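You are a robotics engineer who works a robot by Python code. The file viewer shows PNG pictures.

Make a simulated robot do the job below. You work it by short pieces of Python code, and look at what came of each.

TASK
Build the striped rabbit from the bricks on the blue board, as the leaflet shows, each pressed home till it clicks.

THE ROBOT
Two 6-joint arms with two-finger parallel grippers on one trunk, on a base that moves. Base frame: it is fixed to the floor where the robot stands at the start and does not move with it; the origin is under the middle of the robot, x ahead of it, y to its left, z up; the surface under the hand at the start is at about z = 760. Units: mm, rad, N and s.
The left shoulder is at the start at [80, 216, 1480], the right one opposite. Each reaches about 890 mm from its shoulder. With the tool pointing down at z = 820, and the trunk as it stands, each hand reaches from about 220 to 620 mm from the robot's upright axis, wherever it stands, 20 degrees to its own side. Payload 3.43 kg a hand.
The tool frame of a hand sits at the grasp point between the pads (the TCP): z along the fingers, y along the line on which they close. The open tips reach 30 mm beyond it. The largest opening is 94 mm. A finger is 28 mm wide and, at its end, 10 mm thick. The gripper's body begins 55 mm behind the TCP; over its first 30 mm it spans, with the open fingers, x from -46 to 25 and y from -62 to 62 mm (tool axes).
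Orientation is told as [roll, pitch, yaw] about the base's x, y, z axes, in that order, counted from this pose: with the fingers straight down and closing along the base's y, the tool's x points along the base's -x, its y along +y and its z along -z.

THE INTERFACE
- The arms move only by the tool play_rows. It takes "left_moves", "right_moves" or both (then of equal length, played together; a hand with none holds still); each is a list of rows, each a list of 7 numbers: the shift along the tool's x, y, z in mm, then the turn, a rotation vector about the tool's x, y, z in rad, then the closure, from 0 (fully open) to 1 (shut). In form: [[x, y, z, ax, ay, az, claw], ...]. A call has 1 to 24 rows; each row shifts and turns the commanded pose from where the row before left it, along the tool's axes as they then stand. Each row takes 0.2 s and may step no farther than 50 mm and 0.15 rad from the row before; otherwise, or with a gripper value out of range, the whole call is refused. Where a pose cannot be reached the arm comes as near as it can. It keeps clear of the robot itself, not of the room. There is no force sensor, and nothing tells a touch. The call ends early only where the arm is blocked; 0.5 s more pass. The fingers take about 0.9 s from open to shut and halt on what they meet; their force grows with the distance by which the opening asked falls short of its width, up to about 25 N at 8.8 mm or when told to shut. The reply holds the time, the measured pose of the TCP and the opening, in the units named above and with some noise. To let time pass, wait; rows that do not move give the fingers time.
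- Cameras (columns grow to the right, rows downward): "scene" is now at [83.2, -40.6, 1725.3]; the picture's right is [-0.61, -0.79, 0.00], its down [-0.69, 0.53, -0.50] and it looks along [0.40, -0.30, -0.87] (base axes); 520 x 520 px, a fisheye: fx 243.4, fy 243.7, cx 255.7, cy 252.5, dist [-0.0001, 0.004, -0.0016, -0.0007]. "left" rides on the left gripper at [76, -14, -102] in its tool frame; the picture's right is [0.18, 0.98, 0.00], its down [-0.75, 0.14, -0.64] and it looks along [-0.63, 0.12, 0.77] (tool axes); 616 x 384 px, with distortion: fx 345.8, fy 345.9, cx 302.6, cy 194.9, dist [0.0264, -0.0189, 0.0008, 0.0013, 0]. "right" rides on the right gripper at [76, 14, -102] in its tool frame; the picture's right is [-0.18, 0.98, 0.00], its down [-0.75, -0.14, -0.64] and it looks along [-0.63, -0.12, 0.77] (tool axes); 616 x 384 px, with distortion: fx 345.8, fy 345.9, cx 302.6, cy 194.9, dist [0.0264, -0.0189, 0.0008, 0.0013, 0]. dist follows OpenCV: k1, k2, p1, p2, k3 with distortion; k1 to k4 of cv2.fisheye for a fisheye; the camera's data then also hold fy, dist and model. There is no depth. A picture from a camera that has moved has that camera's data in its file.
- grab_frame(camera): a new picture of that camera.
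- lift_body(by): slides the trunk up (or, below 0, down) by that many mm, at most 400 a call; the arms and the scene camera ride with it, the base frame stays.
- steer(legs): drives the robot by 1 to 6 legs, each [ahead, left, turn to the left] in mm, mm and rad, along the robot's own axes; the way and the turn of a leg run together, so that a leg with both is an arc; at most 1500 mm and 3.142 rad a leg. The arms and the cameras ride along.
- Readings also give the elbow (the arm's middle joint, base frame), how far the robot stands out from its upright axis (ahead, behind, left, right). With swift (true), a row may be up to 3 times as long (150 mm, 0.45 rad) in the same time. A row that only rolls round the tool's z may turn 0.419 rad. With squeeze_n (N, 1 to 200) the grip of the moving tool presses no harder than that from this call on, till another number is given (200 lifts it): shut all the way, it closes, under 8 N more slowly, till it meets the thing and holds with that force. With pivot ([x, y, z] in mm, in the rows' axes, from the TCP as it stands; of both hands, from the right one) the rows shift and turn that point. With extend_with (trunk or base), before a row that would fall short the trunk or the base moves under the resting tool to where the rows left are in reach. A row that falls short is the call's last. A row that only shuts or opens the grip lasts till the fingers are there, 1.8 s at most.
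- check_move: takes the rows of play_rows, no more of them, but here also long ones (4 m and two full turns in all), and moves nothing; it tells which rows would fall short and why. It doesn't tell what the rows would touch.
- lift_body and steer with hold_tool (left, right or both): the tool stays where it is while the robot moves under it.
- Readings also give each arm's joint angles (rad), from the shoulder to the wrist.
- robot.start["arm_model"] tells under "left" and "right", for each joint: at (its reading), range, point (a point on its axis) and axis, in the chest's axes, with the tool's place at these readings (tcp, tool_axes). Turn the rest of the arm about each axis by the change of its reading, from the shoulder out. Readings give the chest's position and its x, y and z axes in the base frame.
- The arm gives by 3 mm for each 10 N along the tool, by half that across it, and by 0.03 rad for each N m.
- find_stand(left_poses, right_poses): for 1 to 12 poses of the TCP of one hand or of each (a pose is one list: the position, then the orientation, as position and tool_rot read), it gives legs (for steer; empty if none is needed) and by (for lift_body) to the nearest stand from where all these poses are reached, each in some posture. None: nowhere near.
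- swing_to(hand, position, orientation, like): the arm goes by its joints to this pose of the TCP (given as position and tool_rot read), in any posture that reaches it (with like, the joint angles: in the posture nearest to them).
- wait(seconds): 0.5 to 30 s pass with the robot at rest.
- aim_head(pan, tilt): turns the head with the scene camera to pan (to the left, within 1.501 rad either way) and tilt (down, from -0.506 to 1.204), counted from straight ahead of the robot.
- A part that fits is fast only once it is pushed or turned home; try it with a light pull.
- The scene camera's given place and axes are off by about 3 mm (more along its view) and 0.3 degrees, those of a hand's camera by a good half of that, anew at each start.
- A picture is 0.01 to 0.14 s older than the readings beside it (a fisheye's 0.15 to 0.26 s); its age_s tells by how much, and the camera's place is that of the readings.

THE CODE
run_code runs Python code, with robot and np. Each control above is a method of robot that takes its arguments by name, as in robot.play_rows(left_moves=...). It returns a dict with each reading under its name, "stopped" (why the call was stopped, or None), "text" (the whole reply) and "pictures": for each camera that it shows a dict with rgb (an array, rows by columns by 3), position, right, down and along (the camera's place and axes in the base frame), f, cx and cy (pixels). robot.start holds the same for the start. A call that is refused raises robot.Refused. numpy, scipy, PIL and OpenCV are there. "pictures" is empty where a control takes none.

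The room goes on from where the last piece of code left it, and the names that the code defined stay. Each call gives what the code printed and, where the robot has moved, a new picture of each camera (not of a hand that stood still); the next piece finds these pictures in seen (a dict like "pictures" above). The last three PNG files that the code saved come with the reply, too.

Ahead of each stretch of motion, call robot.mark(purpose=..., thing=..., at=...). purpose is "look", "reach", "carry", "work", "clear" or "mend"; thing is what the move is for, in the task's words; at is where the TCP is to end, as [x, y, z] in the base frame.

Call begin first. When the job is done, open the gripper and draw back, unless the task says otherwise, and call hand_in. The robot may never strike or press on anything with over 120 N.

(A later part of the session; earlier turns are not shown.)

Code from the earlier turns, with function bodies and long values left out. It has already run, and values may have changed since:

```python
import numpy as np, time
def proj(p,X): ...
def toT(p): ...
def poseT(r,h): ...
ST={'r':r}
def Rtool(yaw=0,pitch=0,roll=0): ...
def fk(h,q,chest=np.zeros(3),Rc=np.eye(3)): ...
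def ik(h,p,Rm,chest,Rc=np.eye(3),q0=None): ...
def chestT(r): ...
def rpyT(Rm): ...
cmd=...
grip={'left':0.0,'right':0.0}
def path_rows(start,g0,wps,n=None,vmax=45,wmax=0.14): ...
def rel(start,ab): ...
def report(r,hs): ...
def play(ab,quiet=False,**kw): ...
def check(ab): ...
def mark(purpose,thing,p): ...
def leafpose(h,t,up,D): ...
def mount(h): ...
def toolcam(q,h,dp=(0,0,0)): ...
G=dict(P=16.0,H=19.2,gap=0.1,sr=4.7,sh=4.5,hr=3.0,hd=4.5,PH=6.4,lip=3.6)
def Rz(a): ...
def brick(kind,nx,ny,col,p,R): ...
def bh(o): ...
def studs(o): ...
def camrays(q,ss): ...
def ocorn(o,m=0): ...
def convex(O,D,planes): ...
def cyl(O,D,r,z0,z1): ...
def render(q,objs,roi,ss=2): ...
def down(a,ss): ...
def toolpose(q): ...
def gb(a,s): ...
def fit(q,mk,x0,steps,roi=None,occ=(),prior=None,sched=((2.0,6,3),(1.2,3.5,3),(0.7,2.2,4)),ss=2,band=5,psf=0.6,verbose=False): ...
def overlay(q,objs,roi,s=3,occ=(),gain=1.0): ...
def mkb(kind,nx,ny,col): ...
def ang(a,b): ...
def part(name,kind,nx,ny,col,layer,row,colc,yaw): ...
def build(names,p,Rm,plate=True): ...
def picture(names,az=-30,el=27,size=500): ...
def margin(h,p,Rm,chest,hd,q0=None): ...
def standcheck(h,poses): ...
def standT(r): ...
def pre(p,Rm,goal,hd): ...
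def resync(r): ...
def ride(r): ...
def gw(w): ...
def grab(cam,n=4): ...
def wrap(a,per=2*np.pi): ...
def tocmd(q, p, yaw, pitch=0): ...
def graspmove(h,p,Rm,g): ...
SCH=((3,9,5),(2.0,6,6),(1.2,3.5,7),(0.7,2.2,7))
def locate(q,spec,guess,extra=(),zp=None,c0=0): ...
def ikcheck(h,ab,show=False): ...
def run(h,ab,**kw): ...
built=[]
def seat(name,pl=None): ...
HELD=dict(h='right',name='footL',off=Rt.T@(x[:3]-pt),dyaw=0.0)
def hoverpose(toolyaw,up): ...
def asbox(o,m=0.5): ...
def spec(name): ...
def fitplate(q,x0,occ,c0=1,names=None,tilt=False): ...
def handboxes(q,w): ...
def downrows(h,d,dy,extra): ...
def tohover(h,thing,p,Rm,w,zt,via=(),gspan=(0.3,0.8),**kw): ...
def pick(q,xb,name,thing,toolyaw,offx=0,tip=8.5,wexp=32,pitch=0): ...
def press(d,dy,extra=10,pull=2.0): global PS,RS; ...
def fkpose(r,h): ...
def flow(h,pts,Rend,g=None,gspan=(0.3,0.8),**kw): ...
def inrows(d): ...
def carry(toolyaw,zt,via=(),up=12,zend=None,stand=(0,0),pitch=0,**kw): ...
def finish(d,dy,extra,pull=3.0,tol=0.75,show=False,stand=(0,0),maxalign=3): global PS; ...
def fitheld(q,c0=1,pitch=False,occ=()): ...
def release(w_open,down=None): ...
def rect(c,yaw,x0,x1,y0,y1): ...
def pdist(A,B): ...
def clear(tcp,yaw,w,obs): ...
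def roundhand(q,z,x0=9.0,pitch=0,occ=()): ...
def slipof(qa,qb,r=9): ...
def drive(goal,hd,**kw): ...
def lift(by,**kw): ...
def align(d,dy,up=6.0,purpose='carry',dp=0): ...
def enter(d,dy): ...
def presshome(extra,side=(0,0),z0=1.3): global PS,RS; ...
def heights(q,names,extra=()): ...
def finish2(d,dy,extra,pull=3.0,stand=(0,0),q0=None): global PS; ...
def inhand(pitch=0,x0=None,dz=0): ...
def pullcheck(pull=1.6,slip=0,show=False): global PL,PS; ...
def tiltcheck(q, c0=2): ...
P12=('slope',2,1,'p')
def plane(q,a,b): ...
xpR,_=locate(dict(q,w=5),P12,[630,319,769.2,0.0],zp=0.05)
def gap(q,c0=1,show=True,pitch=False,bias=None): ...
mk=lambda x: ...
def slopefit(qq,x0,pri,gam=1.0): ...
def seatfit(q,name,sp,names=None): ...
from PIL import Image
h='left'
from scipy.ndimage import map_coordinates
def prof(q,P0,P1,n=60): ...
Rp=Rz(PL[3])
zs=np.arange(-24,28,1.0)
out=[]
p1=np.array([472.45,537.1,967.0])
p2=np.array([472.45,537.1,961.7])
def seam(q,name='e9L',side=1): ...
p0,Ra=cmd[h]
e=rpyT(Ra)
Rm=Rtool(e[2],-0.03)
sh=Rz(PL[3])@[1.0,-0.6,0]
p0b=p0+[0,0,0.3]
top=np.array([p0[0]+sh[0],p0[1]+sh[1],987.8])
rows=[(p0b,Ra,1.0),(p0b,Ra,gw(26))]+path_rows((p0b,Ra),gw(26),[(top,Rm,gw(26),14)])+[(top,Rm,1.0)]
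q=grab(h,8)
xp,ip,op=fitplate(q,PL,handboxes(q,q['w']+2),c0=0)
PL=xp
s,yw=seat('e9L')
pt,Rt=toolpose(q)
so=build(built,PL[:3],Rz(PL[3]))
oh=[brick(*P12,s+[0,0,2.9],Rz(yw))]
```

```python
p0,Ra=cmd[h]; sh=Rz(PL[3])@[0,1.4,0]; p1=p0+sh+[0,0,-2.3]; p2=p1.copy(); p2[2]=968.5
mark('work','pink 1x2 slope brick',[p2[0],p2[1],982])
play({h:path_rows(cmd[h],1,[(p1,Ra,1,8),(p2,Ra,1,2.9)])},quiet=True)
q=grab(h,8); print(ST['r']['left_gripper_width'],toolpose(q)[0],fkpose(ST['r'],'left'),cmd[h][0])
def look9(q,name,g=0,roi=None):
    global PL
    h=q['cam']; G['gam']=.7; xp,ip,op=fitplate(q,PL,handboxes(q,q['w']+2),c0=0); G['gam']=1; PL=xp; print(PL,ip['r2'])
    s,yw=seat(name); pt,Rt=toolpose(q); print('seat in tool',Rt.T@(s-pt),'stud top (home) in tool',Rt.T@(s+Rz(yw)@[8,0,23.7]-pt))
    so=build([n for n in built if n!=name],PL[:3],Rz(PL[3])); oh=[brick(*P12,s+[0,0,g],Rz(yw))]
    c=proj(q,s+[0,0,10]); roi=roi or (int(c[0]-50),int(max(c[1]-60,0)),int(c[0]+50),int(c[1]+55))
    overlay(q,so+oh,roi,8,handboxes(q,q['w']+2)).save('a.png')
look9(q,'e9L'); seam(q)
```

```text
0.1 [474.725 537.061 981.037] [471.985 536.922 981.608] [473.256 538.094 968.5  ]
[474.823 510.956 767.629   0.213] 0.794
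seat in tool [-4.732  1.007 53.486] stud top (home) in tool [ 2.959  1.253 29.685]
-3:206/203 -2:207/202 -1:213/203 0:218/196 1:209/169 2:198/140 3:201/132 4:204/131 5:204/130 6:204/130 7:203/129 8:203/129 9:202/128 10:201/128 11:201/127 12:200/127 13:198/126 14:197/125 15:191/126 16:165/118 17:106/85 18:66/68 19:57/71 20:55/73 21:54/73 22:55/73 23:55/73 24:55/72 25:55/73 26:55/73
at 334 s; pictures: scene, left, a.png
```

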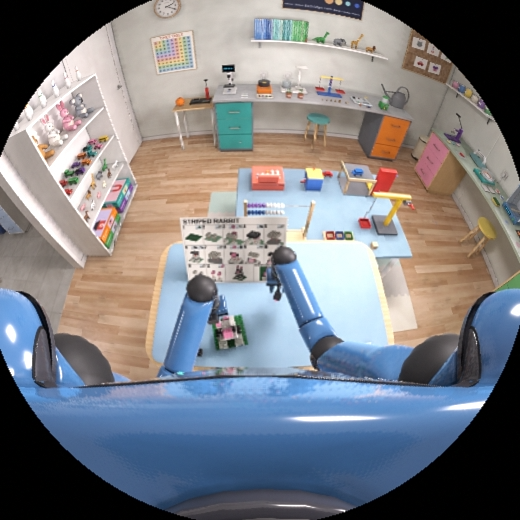

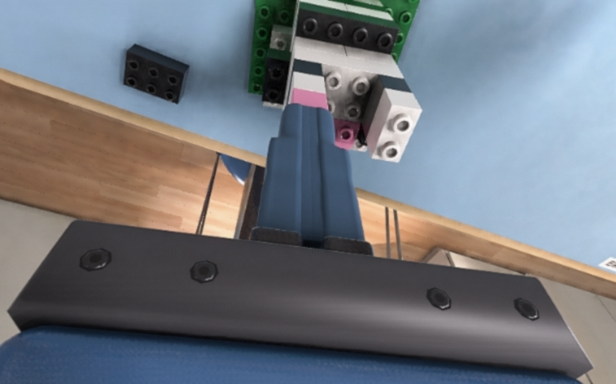

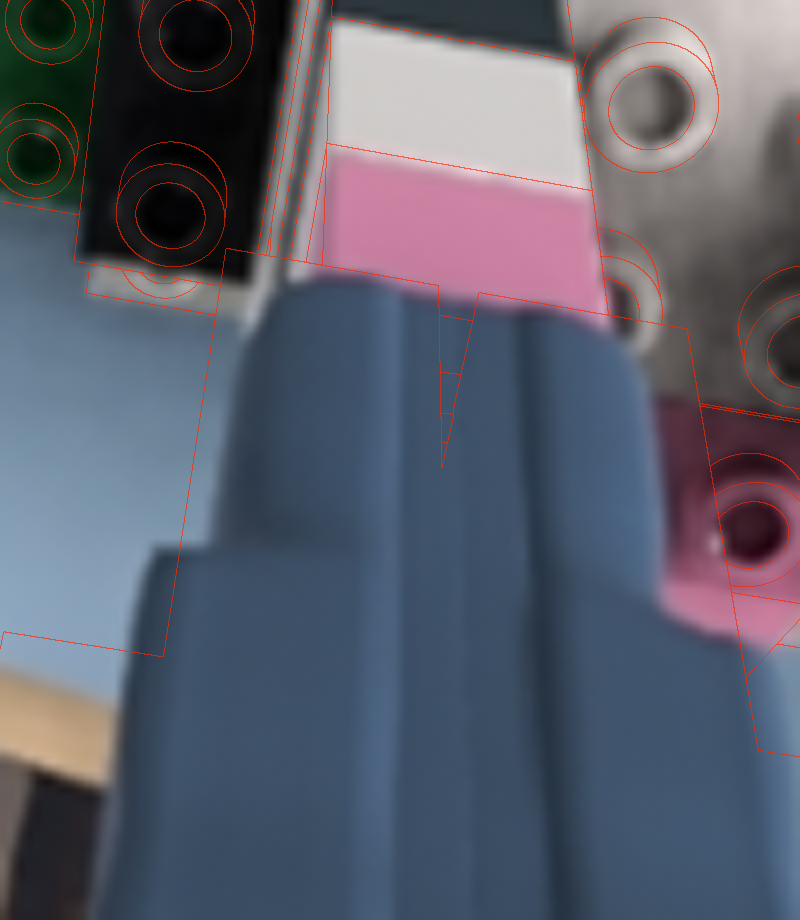

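```python
p0,Ra=cmd[h]; e=rpyT(Ra); Rm=Rtool(e[2],0.0)
up=np.array([p0[0]-0.5,p0[1]-0.4,985.0]); pg=np.array([471.0,537.2,966.8])
mark('work','pink 1x2 slope brick',pg)
rows=path_rows(cmd[h],1,[(up,Ra,1,9)])+[(up,Ra,gw(26))]+path_rows((up,Ra),gw(26),[(pg,Rm,gw(26),10)])
run(h,rows,quiet=True)
q=grab(h,8); print(ST['r']['left_gripper_width'],toolpose(q)[0],fkpose(ST['r'],'left'),cmd[h][0])
look9(q,'e9L'); seam(q)
```

```text
ik left: rows 5 miss 0.0 elbow z 1125 j4 min 2.06 j6 min -1.92 j7 -2.61..-2.60
25.7 [471.769 536.778 970.331] [471.229 536.734 969.544] [471.  537.2 966.8]
[474.312 511.271 769.601   0.215] 0.732
seat in tool [-2.976  1.297 40.734] stud top (home) in tool [ 5.031  1.404 17.037]
-3:210/209 -2:211/208 -1:216/209 0:229/210 1:219/180 2:203/144 3:206/136 4:210/136 5:210/135 6:210/135 7:209/134 8:209/134 9:209/134 10:208/134 11:207/133 12:207/133 13:207/133 14:207/133 15:207/132 16:207/133 17:207/132 18:208/132 19:212/135 20:205/126 21:187/108 22:184/105 23:180/103 24:176/100 25:170/96 26:167/94
at 336 s; pictures: scene, left, a.png
```

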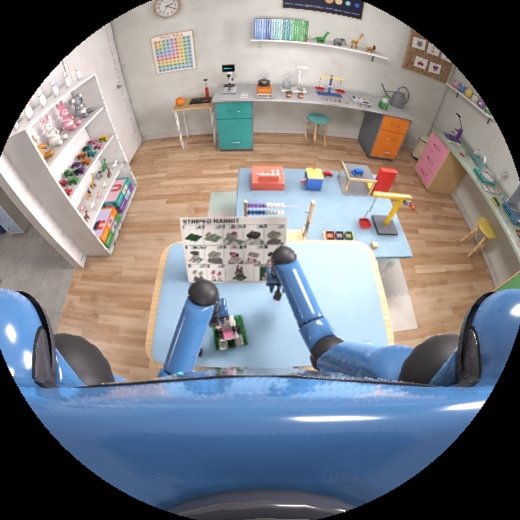

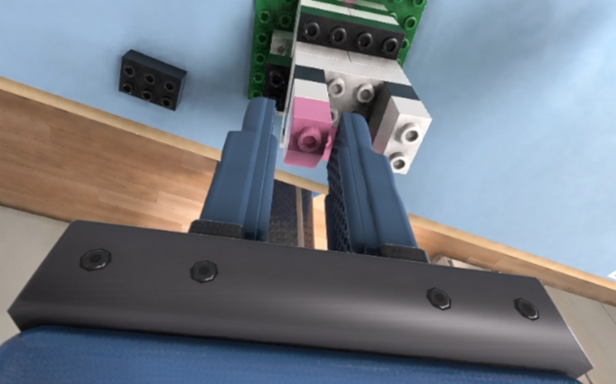

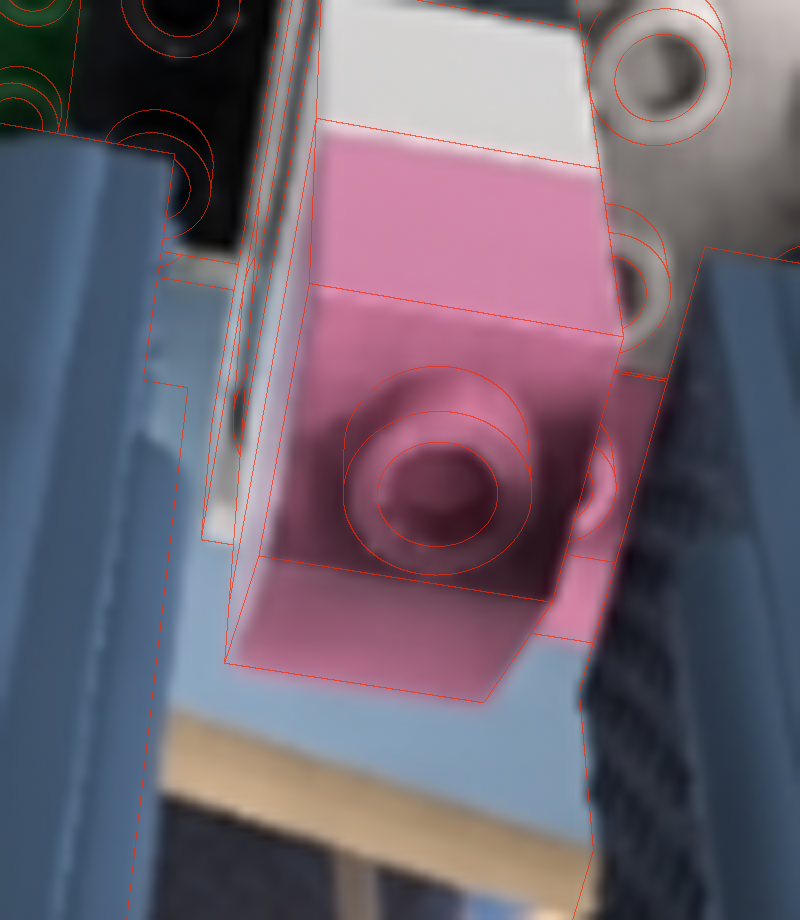

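```python
p0,Ra=cmd[h]; pg=p0+Ra@[0,1.2,1.0]
mark('work','pink 1x2 slope brick',pg)
play({h:[(pg,Ra,grip[h]),(pg,Ra,1.0)]},quiet=True)
qa=grab(h,8); print(ST['r']['left_gripper_width'],toolpose(qa)[0],fkpose(ST['r'],'left'),cmd[h][0]); look9(qa,'e9L'); seam(qa); pla=PL.copy()
PS=pg.copy(); RS=Ra
play({h:[(pg+[0,0,4.0],Ra,1.0)]},quiet=True)
q=grab(h,8); print(ST['r']['left_gripper_width'],toolpose(q)[0],fkpose(ST['r'],'left'),cmd[h][0]); look9(q,'e9L'); seam(q)
```

```text
14.7 [472.73  535.529 968.351] [470.976 535.432 968.629] [471.255 536.027 965.8  ]
[475.307 511.525 768.939   0.216] 0.749
seat in tool [-2.668 -0.133 39.409] stud top (home) in tool [ 5.362 -0.05  15.719]
-3:210/207 -2:210/207 -1:216/208 0:226/204 1:215/174 2:204/143 3:207/136 4:210/135 5:210/135 6:209/134 7:209/134 8:209/134 9:208/133 10:208/132 11:207/132 12:206/131 13:207/131 14:206/131 15:206/131 16:206/131 17:206/130 18:206/130 19:208/132 20:189/115 21:164/92 22:159/90 23:155/88 24:143/80 25:130/71 26:124/69
14.7 [473.213 535.045 971.176] [471.136 535.402 971.269] [471.255 536.027 969.8  ]
[476.165 512.97  773.405   0.226] 0.581
seat in tool [-2.222 -1.905 37.759] stud top (home) in tool [ 5.86  -1.912 14.086]
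-3:203/201 -2:206/200 -1:215/201 0:211/180 1:197/146 2:197/132 3:201/130 4:201/130 5:201/129 6:200/129 7:200/129 8:200/128 9:199/127 10:199/127 11:198/126 12:197/126 13:197/126 14:197/126 15:197/125 16:196/125 17:196/124 18:198/125 19:194/121 20:169/97 21:162/91 22:157/89 23:148/83 24:141/78 25:135/73 26:133/73
at 338 s; pictures: scene, left, a.png
```

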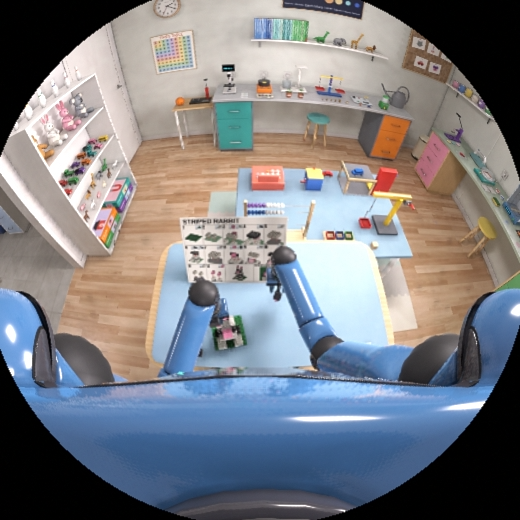

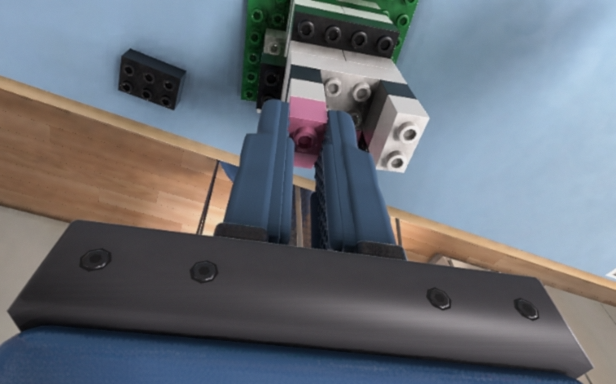

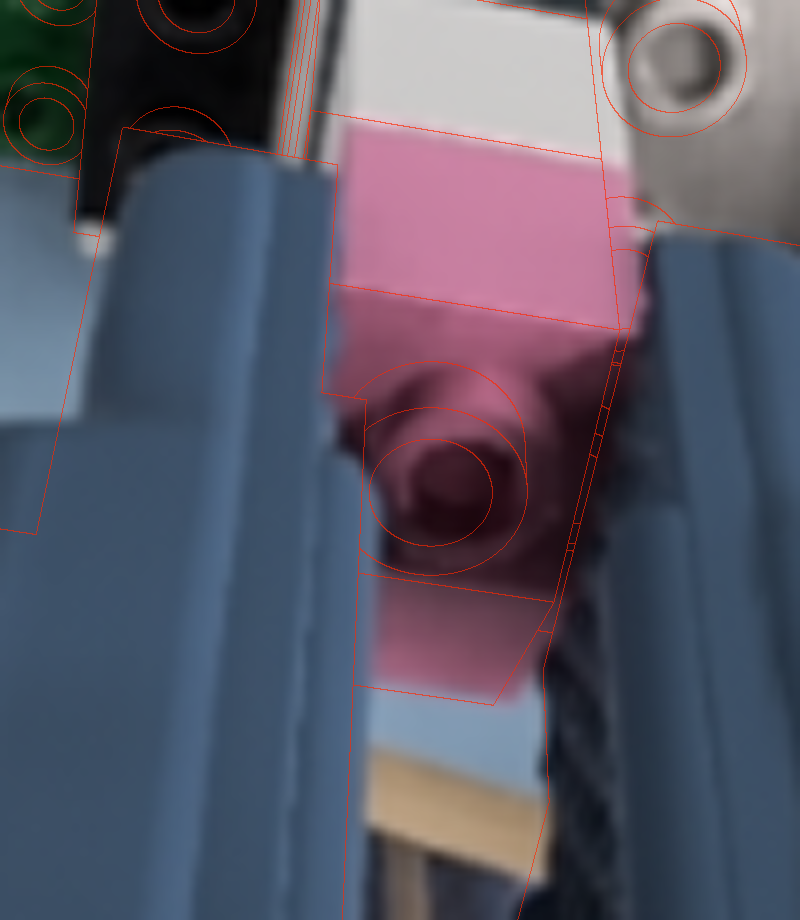

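```python
PL=pla.copy(); release(28,down=0.5)
qr=grab('right',6); xb,im=locate(qr,P12,xpR,zp=0.05); im.save('a.png'); print(toolpose(qr)[0],cmd['right'][0])
p0,Ra=cmd['left']
abL=flow('left',[[p0[0],p0[1],1000],[500,640,1000],[520,745,990]],Rtool(-2.93,0),g=gw(28))
print(len(abL),[a[0].round(0).tolist() for a in abL]); print(ikcheck('left',abL)); print(check({'left':abL})['text'][:400])
```

```text
opened to 27.6
found [623.199 317.371 769.203   0.005] r2 0.711 sd [0.048 0.048 0.05  0.005]
[620.476 321.096 895.525] [620.243 320.595 894.6  ]
8 [[471.0, 536.0, 981.0], [477.0, 556.0, 999.0], [487.0, 594.0, 1000.0], [497.0, 631.0, 1000.0], [505.0, 669.0, 997.0], [513.0, 707.0, 994.0], [518.0, 732.0, 991.0], [520.0, 745.0, 990.0]]
ik left: rows 8 miss 51.7 elbow z 1123 j4 min 1.99 j6 min -1.94 j7 -3.00..-2.59
False
left hand would fall short: row 5, 6, 7, 8 (row 5: joint 6 at its end (1 is at the shoulder); short by 18.0 mm and 0.0 rad; another posture of the arm reaches the last pose; with extend_with the robot looks for a place from which the rows are in reach)
at 338 s; pictures: scene, left, a.png
```

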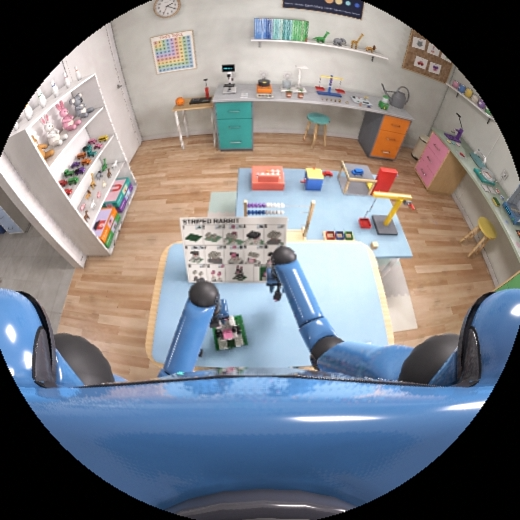

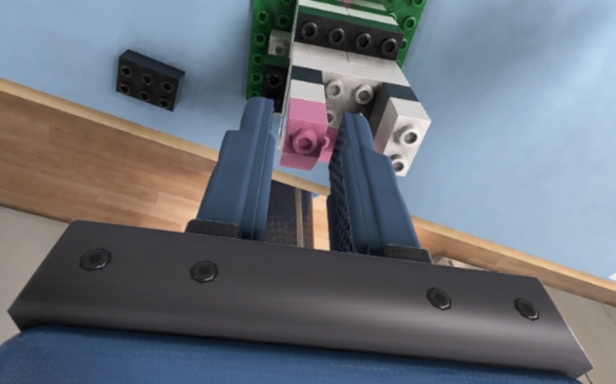

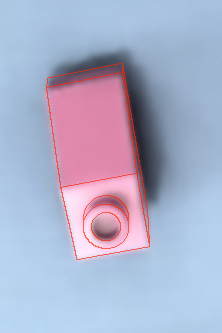

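```python
p0,Ra=cmd['left']
abL=flow('left',[[p0[0],p0[1],998],[495,640,998],[515,735,985]],Rtool(-2.2,0),g=gw(28),rot=(0.2,1.0))
print(len(abL),[a[0].round(0).tolist() for a in abL]); print(ikcheck('left',abL)); print(check({'left':abL})['text'][:400])
ty=xb[3]; Rt=Rtool(ty,0); off=np.array([-6.0,0,30+7.5])
p,Rm=tocmd(qr,xb[:3]-Rt@off,ty,0); abR=graspmove('right',p,Rm,grip['right']); print(p,len(abR),ikcheck('right',abR))
# is the seat in reach for the right hand?
s,yw=seat('e9R'); Rs=Rtool(PL[3],0); ps=s+[0,0,12]-Rs@off
ab=flow('right',[[p[0],p[1],900],[560,390,995],[ps[0],ps[1],998],ps],Rs,start=(p,Rm),g0=1.0)
print(len(ab),[a[0].round(0).tolist() for a in ab]); print(ikcheck('right',abR+ab+[(ps-[0,0,25],Rs,1)]))
```

```text
8 [[471.0, 536.0, 980.0], [476.0, 556.0, 997.0], [484.0, 592.0, 998.0], [492.0, 628.0, 998.0], [500.0, 663.0, 995.0], [507.0, 699.0, 990.0], [512.0, 723.0, 987.0], [515.0, 735.0, 985.0]]
ik left: rows 8 miss 0.0 elbow z 1123 j4 min 2.00 j6 min -1.93 j7 -2.67..-2.56
True
every row is in reach
ik right: rows 8 miss 0.0 elbow z 1138 j4 min 1.00 j6 min -1.51 j7 0.30..0.30
[616.966 316.841 805.779] 8 True
10 [[617.0, 317.0, 823.0], [617.0, 317.0, 858.0], [612.0, 323.0, 901.0], [596.0, 344.0, 935.0], [576.0, 369.0, 965.0], [552.0, 399.0, 986.0], [524.0, 431.0, 996.0], [495.0, 464.0, 997.0], [476.0, 485.0, 992.0], [475.0, 487.0, 978.0]]
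ik right: rows 19 miss 0.0 elbow z 1130 j4 min 1.00 j6 min -1.91 j7 0.28..0.64
True
at 338 s; pictures: scene
```

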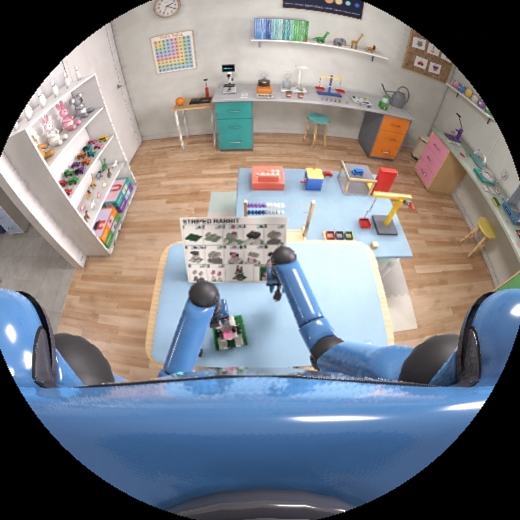

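```python
p0,Ra=cmd['left']
abL=flow('left',[[p0[0],p0[1],1008],[495,640,1003],[515,735,985]],Rtool(-2.2,0),g=gw(28),rot=(0.2,1.0))
print([a[0].round(0).tolist() for a in abL])
mark('clear','pink 1x2 slope brick',abL[-1][0]); run('left',abL,quiet=True)
h='right'; qr=grab('right',6); xb,im=locate(qr,P12,xb,zp=0.05,c0=1)
pick(qr,xb,'e9R','pink 1x2 slope brick',xb[3],offx=-6.0,tip=7.5,wexp=16)
q0=inhand(); print(HELD, built[-3:])
```

```text
[[471.0, 536.0, 981.0], [474.0, 550.0, 1004.0], [483.0, 587.0, 1006.0], [491.0, 624.0, 1003.0], [499.0, 661.0, 999.0], [507.0, 698.0, 992.0], [512.0, 723.0, 987.0], [515.0, 735.0, 985.0]]
ik left: rows 8 miss 0.0 elbow z 1123 j4 min 2.00 j6 min -1.96 j7 -2.65..-2.56
found [623.335 317.34  769.203   0.005] r2 0.713 sd [0.05  0.048 0.05  0.005]
ik right: rows 8 miss 0.0 elbow z 1138 j4 min 0.99 j6 min -1.51 j7 0.30..0.30
right T [618.1 316.7 805.8] rpy [ 0.003 -0.002  0.004] err [ 1.  -0.   0.1] w 14.8 q [-0.307, 0.255, 0.0, 0.998, 0.002, -1.25, 0.295]
 t 343.1 chest [ 140.1  408.7 1486.9] stopped None
in hand [-5.369  0.22  36.929] r2 0.758 | free depth [-5.138  0.273 36.593 -0.   ] 0.754
{'h': 'right', 'name': 'e9R', 'thing': 'pink 1x2 slope brick', 'off': array([-5.369,  0.22 , 36.929]), 'dyaw': np.float64(-0.001056693850728696), 'fixed': True, 'bias': 0} ['e8L', 'e8R', 'e9L']
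at 343 s; pictures: scene, right, left, b.png
```

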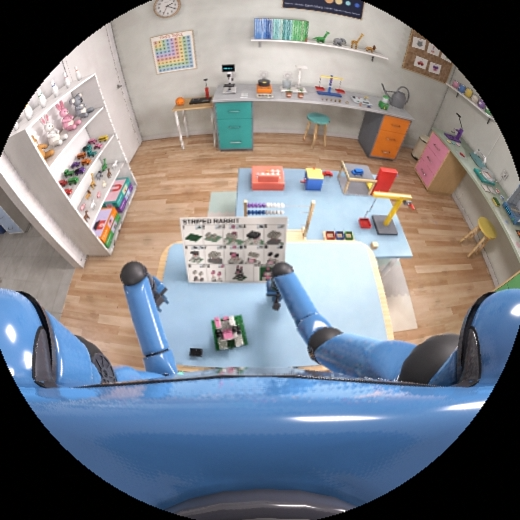

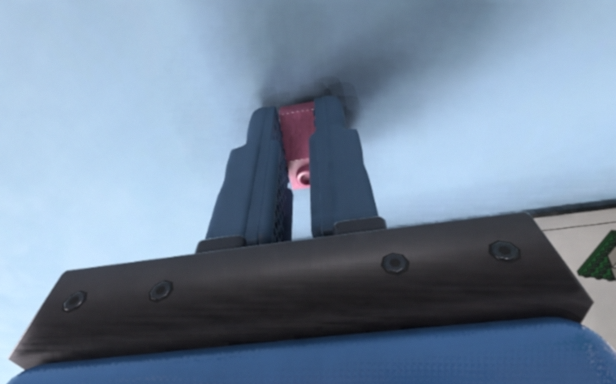

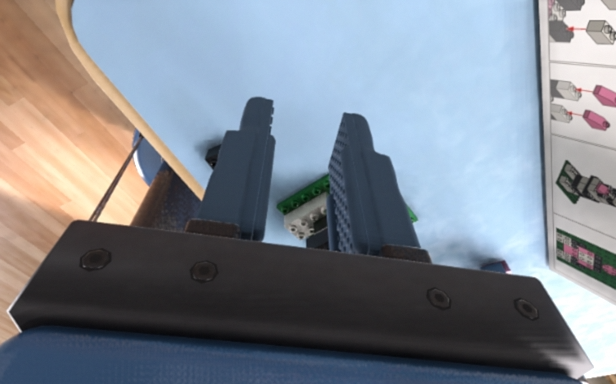

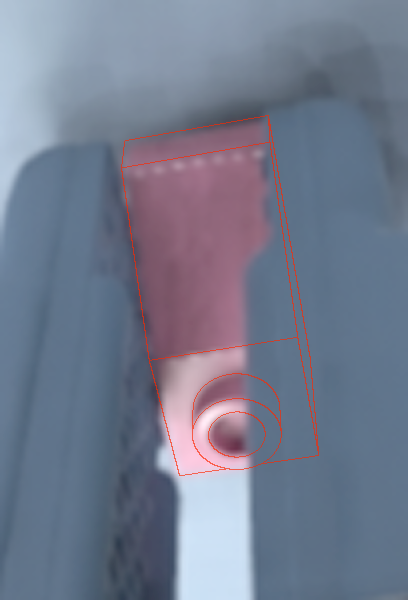

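```python
carry(PL[3]-HELD['dyaw'],900,via=[(560,390,995)],up=8,zend=998)
q=grab(h,6); d,dy=gap(q,c0=0); print(toolpose(q)[0],fkpose(ST['r'],h),cmd[h][0])
```

```text
ik right: rows 11 miss 0.0 elbow z 1130 j4 min 1.08 j6 min -1.91 j7 0.28..0.64
right T [475.1 485.  974.1] rpy [ 0.006 -0.002  0.218] err [-0.1 -1.7  0.5] w 14.8 q [-0.859, 0.101, 0.0, 1.742, 0.003, -1.838, 0.635]
 t 345.8 chest [ 140.2  408.3 1486.9] stopped None
hand [-5.37  0.22 36.93] dyaw -0.001 r2 fixed | plate [471.046 511.684 769.921   0.216] r2 0.638 | to seat (rows,cols,z) [-3.14  0.14 -9.18] turn -0.001
with free tilt [ 0.217 -0.002  0.006] 0.652 to seat [-2.768  0.284 -9.698]
[474.055 487.097 976.015] [474.715 486.927 975.013] [475.247 486.712 973.629]
at 346 s; pictures: scene, right, a.png
```

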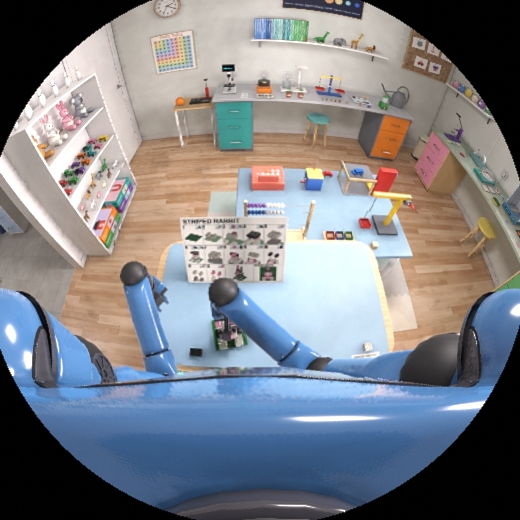

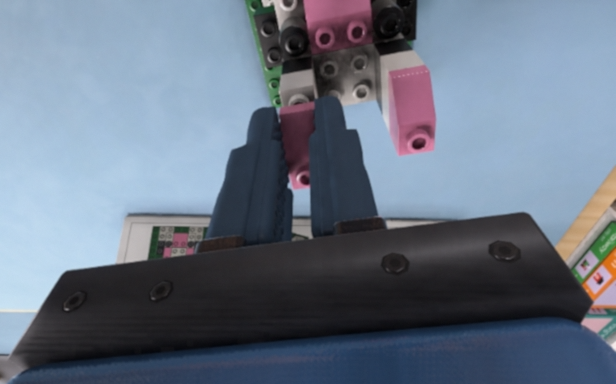

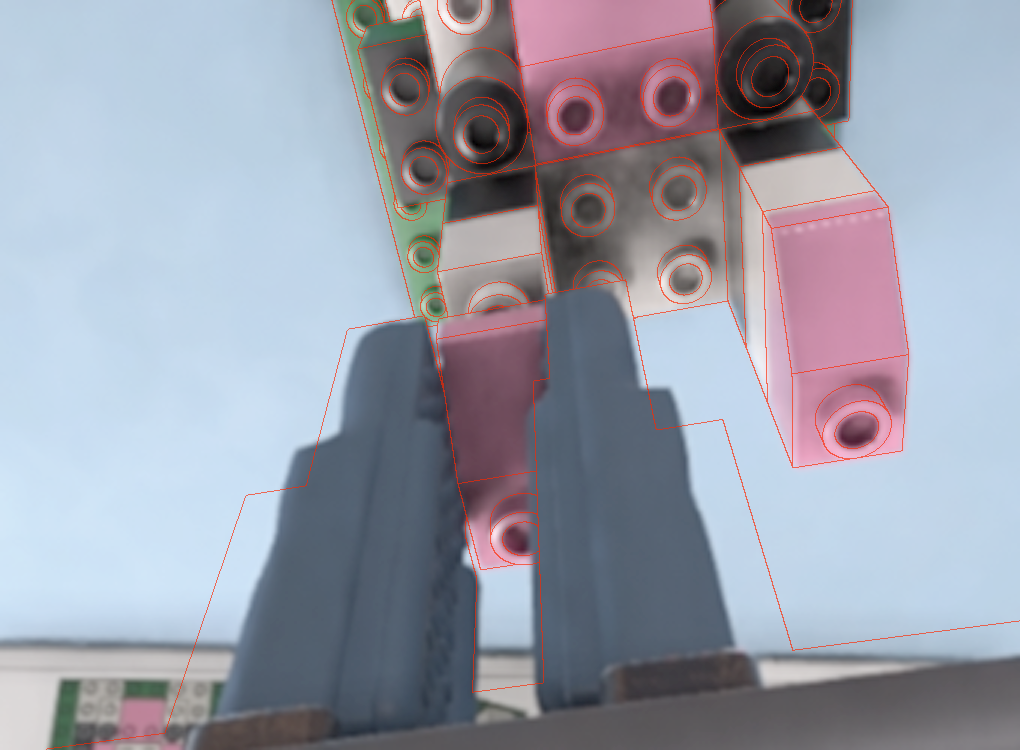

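```python
align(d,dy,5.8); q=grab(h,6); d,dy=gap(q,c0=0); print(toolpose(q)[0],fkpose(ST['r'],h),cmd[h][0]); seam(q,'e9R',-1)
```

```text
hand [-5.37  0.22 36.93] dyaw -0.001 r2 fixed | plate [471.87  511.034 768.761   0.216] r2 0.628 | to seat (rows,cols,z) [-0.27 -0.84 -5.82] turn -0.000
with free tilt [ 0.216 -0.005  0.007] 0.648 to seat [ 0.208 -0.596 -6.454]
[471.823 486.971 971.488] [471.736 486.685 971.654] [472.365 486.323 969.91 ]
-3:163/155 -2:163/156 -1:162/154 0:151/144 1:127/120 2:108/101 3:102/96 4:100/94 5:97/89 6:98/86 7:112/88 8:134/94 9:147/95 10:152/94 11:155/94 12:155/95 13:154/95 14:140/86 15:113/66 16:95/54 17:92/53 18:89/52 19:86/49 20:83/48 21:81/46 22:80/46 23:79/45 24:78/45 25:77/45 26:77/44
at 346 s; pictures: scene, right, a.png
```

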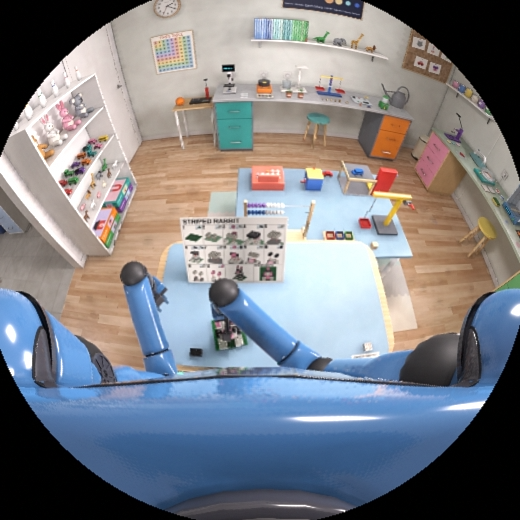

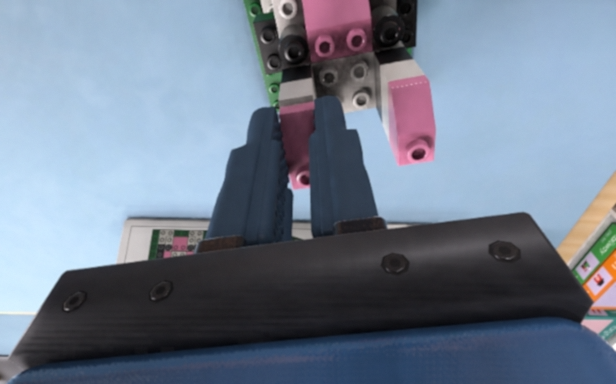

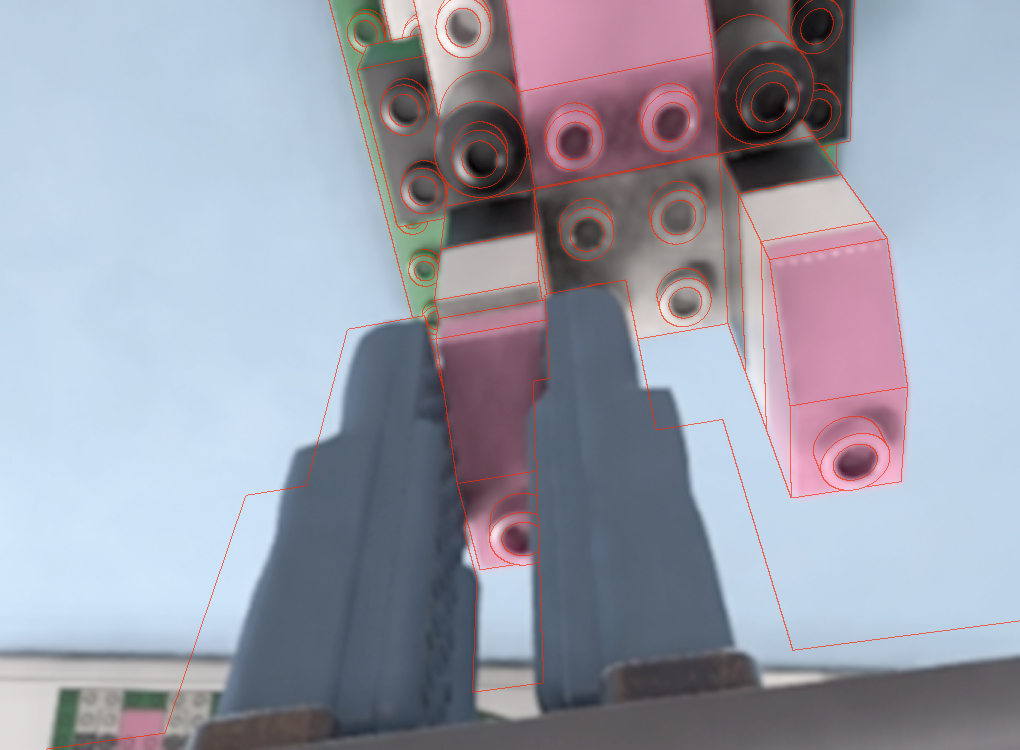

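```python
p0,Ra=cmd[h]; lat=Rz(PL[3])@[0.0,-0.62,0]; p1=p0+lat+[0,0,-1.0]; p2=p0+lat+[0,0,-4.9]
mark('work','pink 1x2 slope brick',p2); play({h:[(p1,Ra,1.0),(p2,Ra,1.0)]},quiet=True)
q=grab(h,6); d,dy=gap(q,c0=0,show=False); print(toolpose(q)[0],fkpose(ST['r'],h),cmd[h][0]); seam(q,'e9R',-1)
Image.fromarray(q['rgb'][50:200,255:345]).resize((540,900),Image.BICUBIC).save('b.png')
```

```text
hand [-5.37  0.22 36.93] dyaw -0.001 r2 fixed | plate [472.949 511.485 769.487   0.216] r2 0.629 | to seat (rows,cols,z) [-0.03  0.1  -5.04] turn -0.001
with free tilt [ 0.216 -0.003  0.006] 0.646 to seat [ 0.363  0.257 -5.577]
[472.804 486.249 971.423] [470.396 486.794 971.165] [472.498 485.717 965.01 ]
-3:163/156 -2:164/157 -1:163/156 0:148/141 1:118/111 2:98/92 3:93/87 4:93/84 5:97/81 6:114/85 7:137/92 8:148/93 9:152/93 10:153/93 11:153/94 12:149/92 13:131/79 14:106/61 15:94/54 16:91/53 17:88/51 18:86/49 19:84/48 20:83/48 21:82/47 22:81/46 23:80/46 24:79/45 25:78/45 26:77/44
at 347 s; pictures: scene, b.png
```

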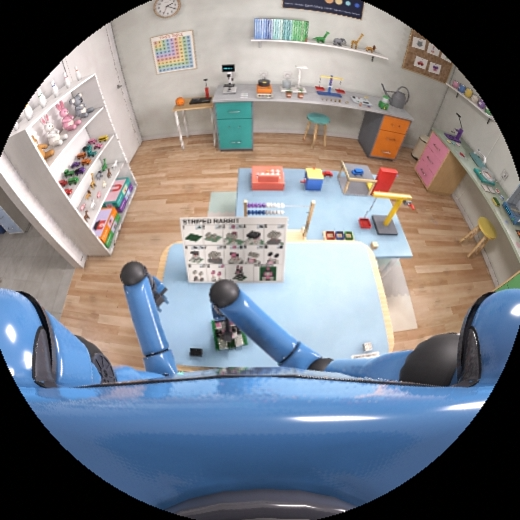

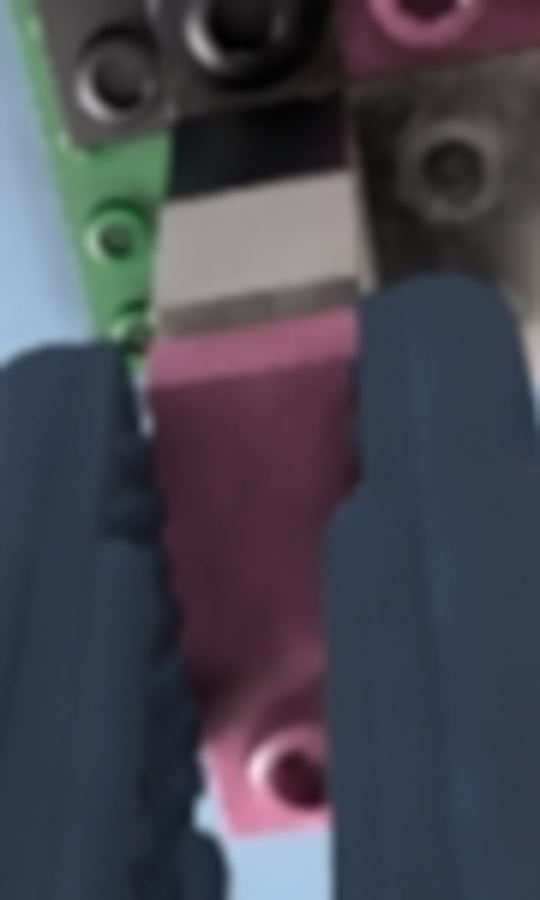

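```python
p0,Ra=cmd[h]; lat=Rz(PL[3])@[-0.65,0.22,0]; p1=p0+lat; p1[2]=971.8; p2=p0+lat; p2[2]=966.6
mark('mend','pink 1x2 slope brick',p2); play({h:[(np.r_[p0[:2]+0.3*lat[:2],970.8],Ra,1.0),(p1,Ra,1.0),(p2+[0,0,2.5],Ra,1.0),(p2,Ra,1.0)]},quiet=True)
q=grab(h,6); d,dy=gap(q,c0=0,show=False); print(toolpose(q)[0],fkpose(ST['r'],h),cmd[h][0]); seam(q,'e9R',-1)
Image.fromarray(q['rgb'][50:200,255:345]).resize((540,900),Image.BICUBIC).save('b.png')
```

```text
hand [-5.37  0.22 36.93] dyaw -0.001 r2 fixed | plate [472.247 511.736 768.228   0.215] r2 0.635 | to seat (rows,cols,z) [ 0.71  1.04 -5.05] turn -0.001
with free tilt [ 0.216 -0.004  0.006] 0.649 to seat [ 1.075  1.225 -5.486]
[471.569 485.514 970.176] [470.415 485.625 971.729] [471.816 485.793 966.6  ]
-3:162/155 -2:162/155 -1:161/154 0:147/140 1:113/107 2:91/83 3:91/79 4:104/81 5:127/89 6:144/93 7:150/92 8:152/92 9:153/92 10:150/92 11:140/86 12:118/70 13:100/57 14:93/53 15:90/52 16:86/50 17:84/49 18:83/48 19:82/48 20:81/47 21:80/47 22:80/46 23:79/46 24:79/45 25:77/44 26:77/44
at 348 s; pictures: scene, b.png
```

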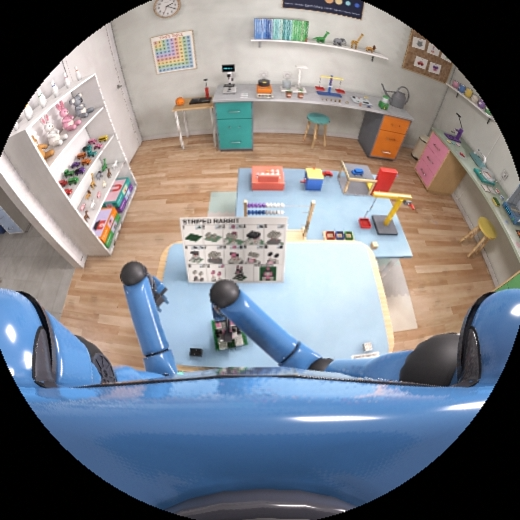

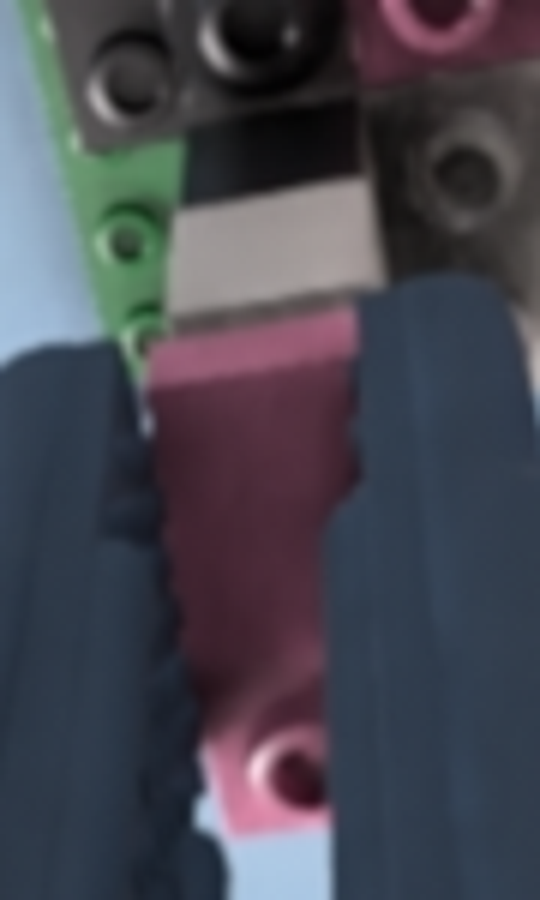

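```python
p0,Ra=cmd[h]; L=lambda r,c,z:np.r_[(p0+Rz(PL[3])@[r,c,0])[:2],z]
pts=[L(0.1,0.1,970.3),L(0.1,0.5,969.8),L(0.1,1.2,969.4),L(0.1,1.8,969.0),L(0.1,1.2,968.0),L(0.1,0.9,966.6)]
mark('work','pink 1x2 slope brick',pts[-1]); play({h:[(p,Ra,1.0) for p in pts]},quiet=True)
q=grab(h,6); d,dy=gap(q,c0=0,show=False); print(toolpose(q)[0],fkpose(ST['r'],h),cmd[h][0]); seam(q,'e9R',-1)
Image.fromarray(q['rgb'][50:200,255:345]).resize((540,900),Image.BICUBIC).save('b.png')
```

```text
hand [-5.37  0.22 36.93] dyaw -0.001 r2 fixed | plate [471.987 511.901 769.661   0.216] r2 0.627 | to seat (rows,cols,z) [-0.14 -0.21 -5.01] turn -0.002
with free tilt [ 0.216 -0.003  0.007] 0.641 to seat [ 0.246 -0.046 -5.495]
[471.948 487.077 971.58 ] [472.817 485.471 970.831] [471.722 486.694 966.6  ]
-3:155/148 -2:156/149 -1:156/149 0:145/138 1:119/113 2:98/92 3:91/85 4:90/83 5:92/80 6:104/80 7:125/86 8:138/88 9:143/87 10:145/88 11:145/88 12:143/88 13:130/80 14:106/61 15:90/51 16:86/49 17:83/48 18:81/46 19:78/45 20:77/44 21:75/43 22:74/42 23:73/41 24:72/41 25:72/41 26:71/40
at 349 s; pictures: scene, b.png
```

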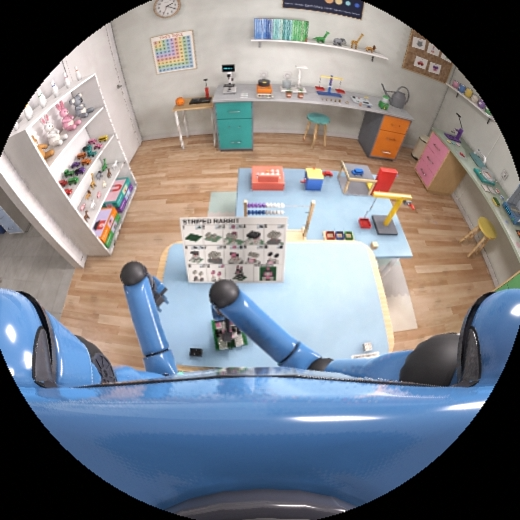

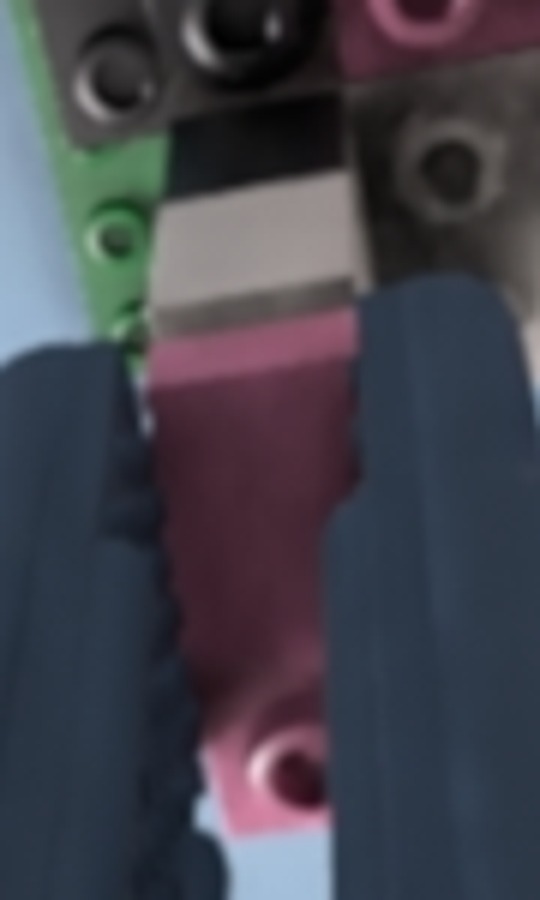

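```python
q=grab(h,12); seam(q,'e9R',-1); seam(q,'e9L',-1)
pt,Rt=toolpose(q)
# differential fit: both slopes as free objects, the same model and the same picture
G['gam']=1
def freefit(q,name,z):
    s,yw=seat(name); so=build([n for n in built if n!=name],PL[:3],Rz(PL[3])); c=proj(q,s+[0,0,8]); roi=(int(c[0]-32),int(max(c[1]-60,0)),int(c[0]+32),int(c[1]+52))
    mk=lambda x:[brick(*P12,s+Rz(yw)@[x[0],x[1],z],Rz(yw+x[2]))]
    x,inf=fit(q,mk,[0,0,0],[.3,.3,.02],roi=roi,occ=handboxes(q,q['w']+2),prior=[3,3,.03],sched=SCH[2:],band=3); print(name,'at z',z,'offset',x,inf['r2'])
    return overlay(q,mk(x),roi,7)
a=freefit(q,'e9L',0); b=freefit(q,'e9R',4.4)
im=Image.new('RGB',(a.width+b.width,max(a.height,b.height))); im.paste(b,(0,0)); im.paste(a,(b.width,0)); im.save('a.png'); print(G)
```

```text
-3:160/153 -2:162/154 -1:161/154 0:150/143 1:123/116 2:101/95 3:95/89 4:94/87 5:95/83 6:108/83 7:129/89 8:143/91 9:147/90 10:150/90 11:150/91 12:148/91 13:135/82 14:110/64 15:94/53 16:89/51 17:86/50 18:83/48 19:81/47 20:79/46 21:78/45 22:77/44 23:76/43 24:75/43 25:74/42 26:73/42
-3:181/172 -2:181/172 -1:184/172 0:188/166 1:183/146 2:176/121 3:179/112 4:183/112 5:184/111 6:184/112 7:187/116 8:189/121 9:179/110 10:171/102 11:171/101 12:171/101 13:171/101 14:172/101 15:173/102 16:174/102 17:175/103 18:176/103 19:176/104 20:177/104 21:178/105 22:179/106 23:180/106 24:180/107 25:179/107 26:178/108
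e9L at z 0 offset [ 0.087  0.1   -0.003] 0.78
e9R at z 4.4 offset [ 0.874 -0.01  -0.015] 0.765
{'P': 16.0, 'H': 19.2, 'gap': 0.1, 'sr': 4.7, 'sh': 4.5, 'hr': 3.0, 'hd': 4.5, 'PH': 6.4, 'lip': 6.4, 'gam': 1}
at 349 s; pictures: a.png
```

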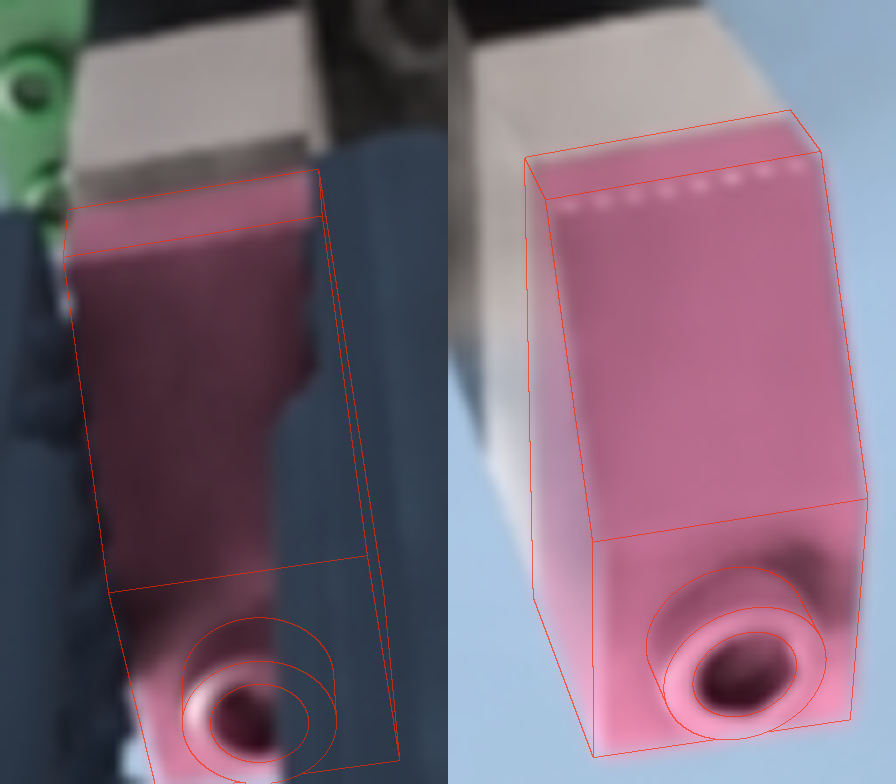

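```python
HELD['off']=np.array([-6.35,0.15,38.0])
p0,Ra=cmd[h]; pB=np.array([472.498,485.717,0]); pc=pB+Rz(PL[3])@[-0.85,0.4,0]
pts=[np.r_[p0[:2],971.0],np.r_[pc[:2],974.5],np.r_[pc[:2],972.5],np.r_[pc[:2],970.8]]
mark('mend','pink 1x2 slope brick',pts[-1]); play({h:[(p,Ra,1.0) for p in pts]},quiet=True)
q=grab(h,8); d,dy=gap(q,c0=0,show=False); print(toolpose(q)[0],fkpose(ST['r'],h),cmd[h][0]); seam(q,'e9R',-1)
```

```text
hand [-6.35  0.15 38.  ] dyaw -0.001 r2 fixed | plate [472.572 512.947 768.816   0.215] r2 0.633 | to seat (rows,cols,z) [-0.34  0.36 -5.99] turn -0.002
with free tilt [ 0.217 -0.003  0.007] 0.647 to seat [ 0.083  0.496 -6.493]
[471.868 487.448 972.784] [470.173 485.887 972.551] [471.582 485.926 970.8  ]
-3:160/153 -2:161/154 -1:161/155 0:150/143 1:120/113 2:97/91 3:92/87 4:91/85 5:91/81 6:100/80 7:122/88 8:141/93 9:149/93 10:151/92 11:152/93 12:150/93 13:142/87 14:120/71 15:99/57 16:92/53 17:89/51 18:86/50 19:83/48 20:82/47 21:81/46 22:80/46 23:80/46 24:79/45 25:78/44 26:76/44
at 351 s; pictures: scene
```

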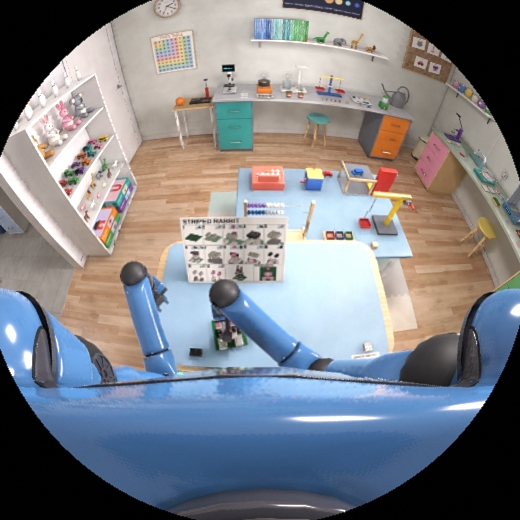

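```python
p0,Ra=cmd[h]; pc=p0+Rz(PL[3])@[0.05,0.4,0]
pts=[np.r_[pc[:2],969.8],np.r_[pc[:2],968.2],np.r_[pc[:2],966.4]]
mark('work','pink 1x2 slope brick',pts[-1]); play({h:[(p,Ra,1.0) for p in pts]},quiet=True)
q=grab(h,8); d,dy=gap(q,c0=0,show=False); print(toolpose(q)[0],fkpose(ST['r'],h),cmd[h][0]); seam(q,'e9R',-1)
```

```text
hand [-6.35  0.15 38.  ] dyaw -0.001 r2 fixed | plate [472.352 510.848 768.894   0.218] r2 0.617 | to seat (rows,cols,z) [-0.5  -0.01 -2.48] turn -0.001
with free tilt [ 0.218 -0.005  0.009] 0.638 to seat [-0.011  0.224 -3.086]
[471.838 485.833 969.359] [471.055 485.965 969.497] [471.545 486.327 966.4  ]
-3:157/151 -2:156/149 -1:155/148 0:142/135 1:110/102 2:86/74 3:95/72 4:122/85 5:141/91 6:148/91 7:150/91 8:152/92 9:151/92 10:141/87 11:118/70 12:97/55 13:90/51 14:87/50 15:84/49 16:82/48 17:80/47 18:80/46 19:79/46 20:78/45 21:77/45 22:76/44 23:75/43 24:74/42 25:73/42 26:72/41
at 351 s; pictures: scene, right
```

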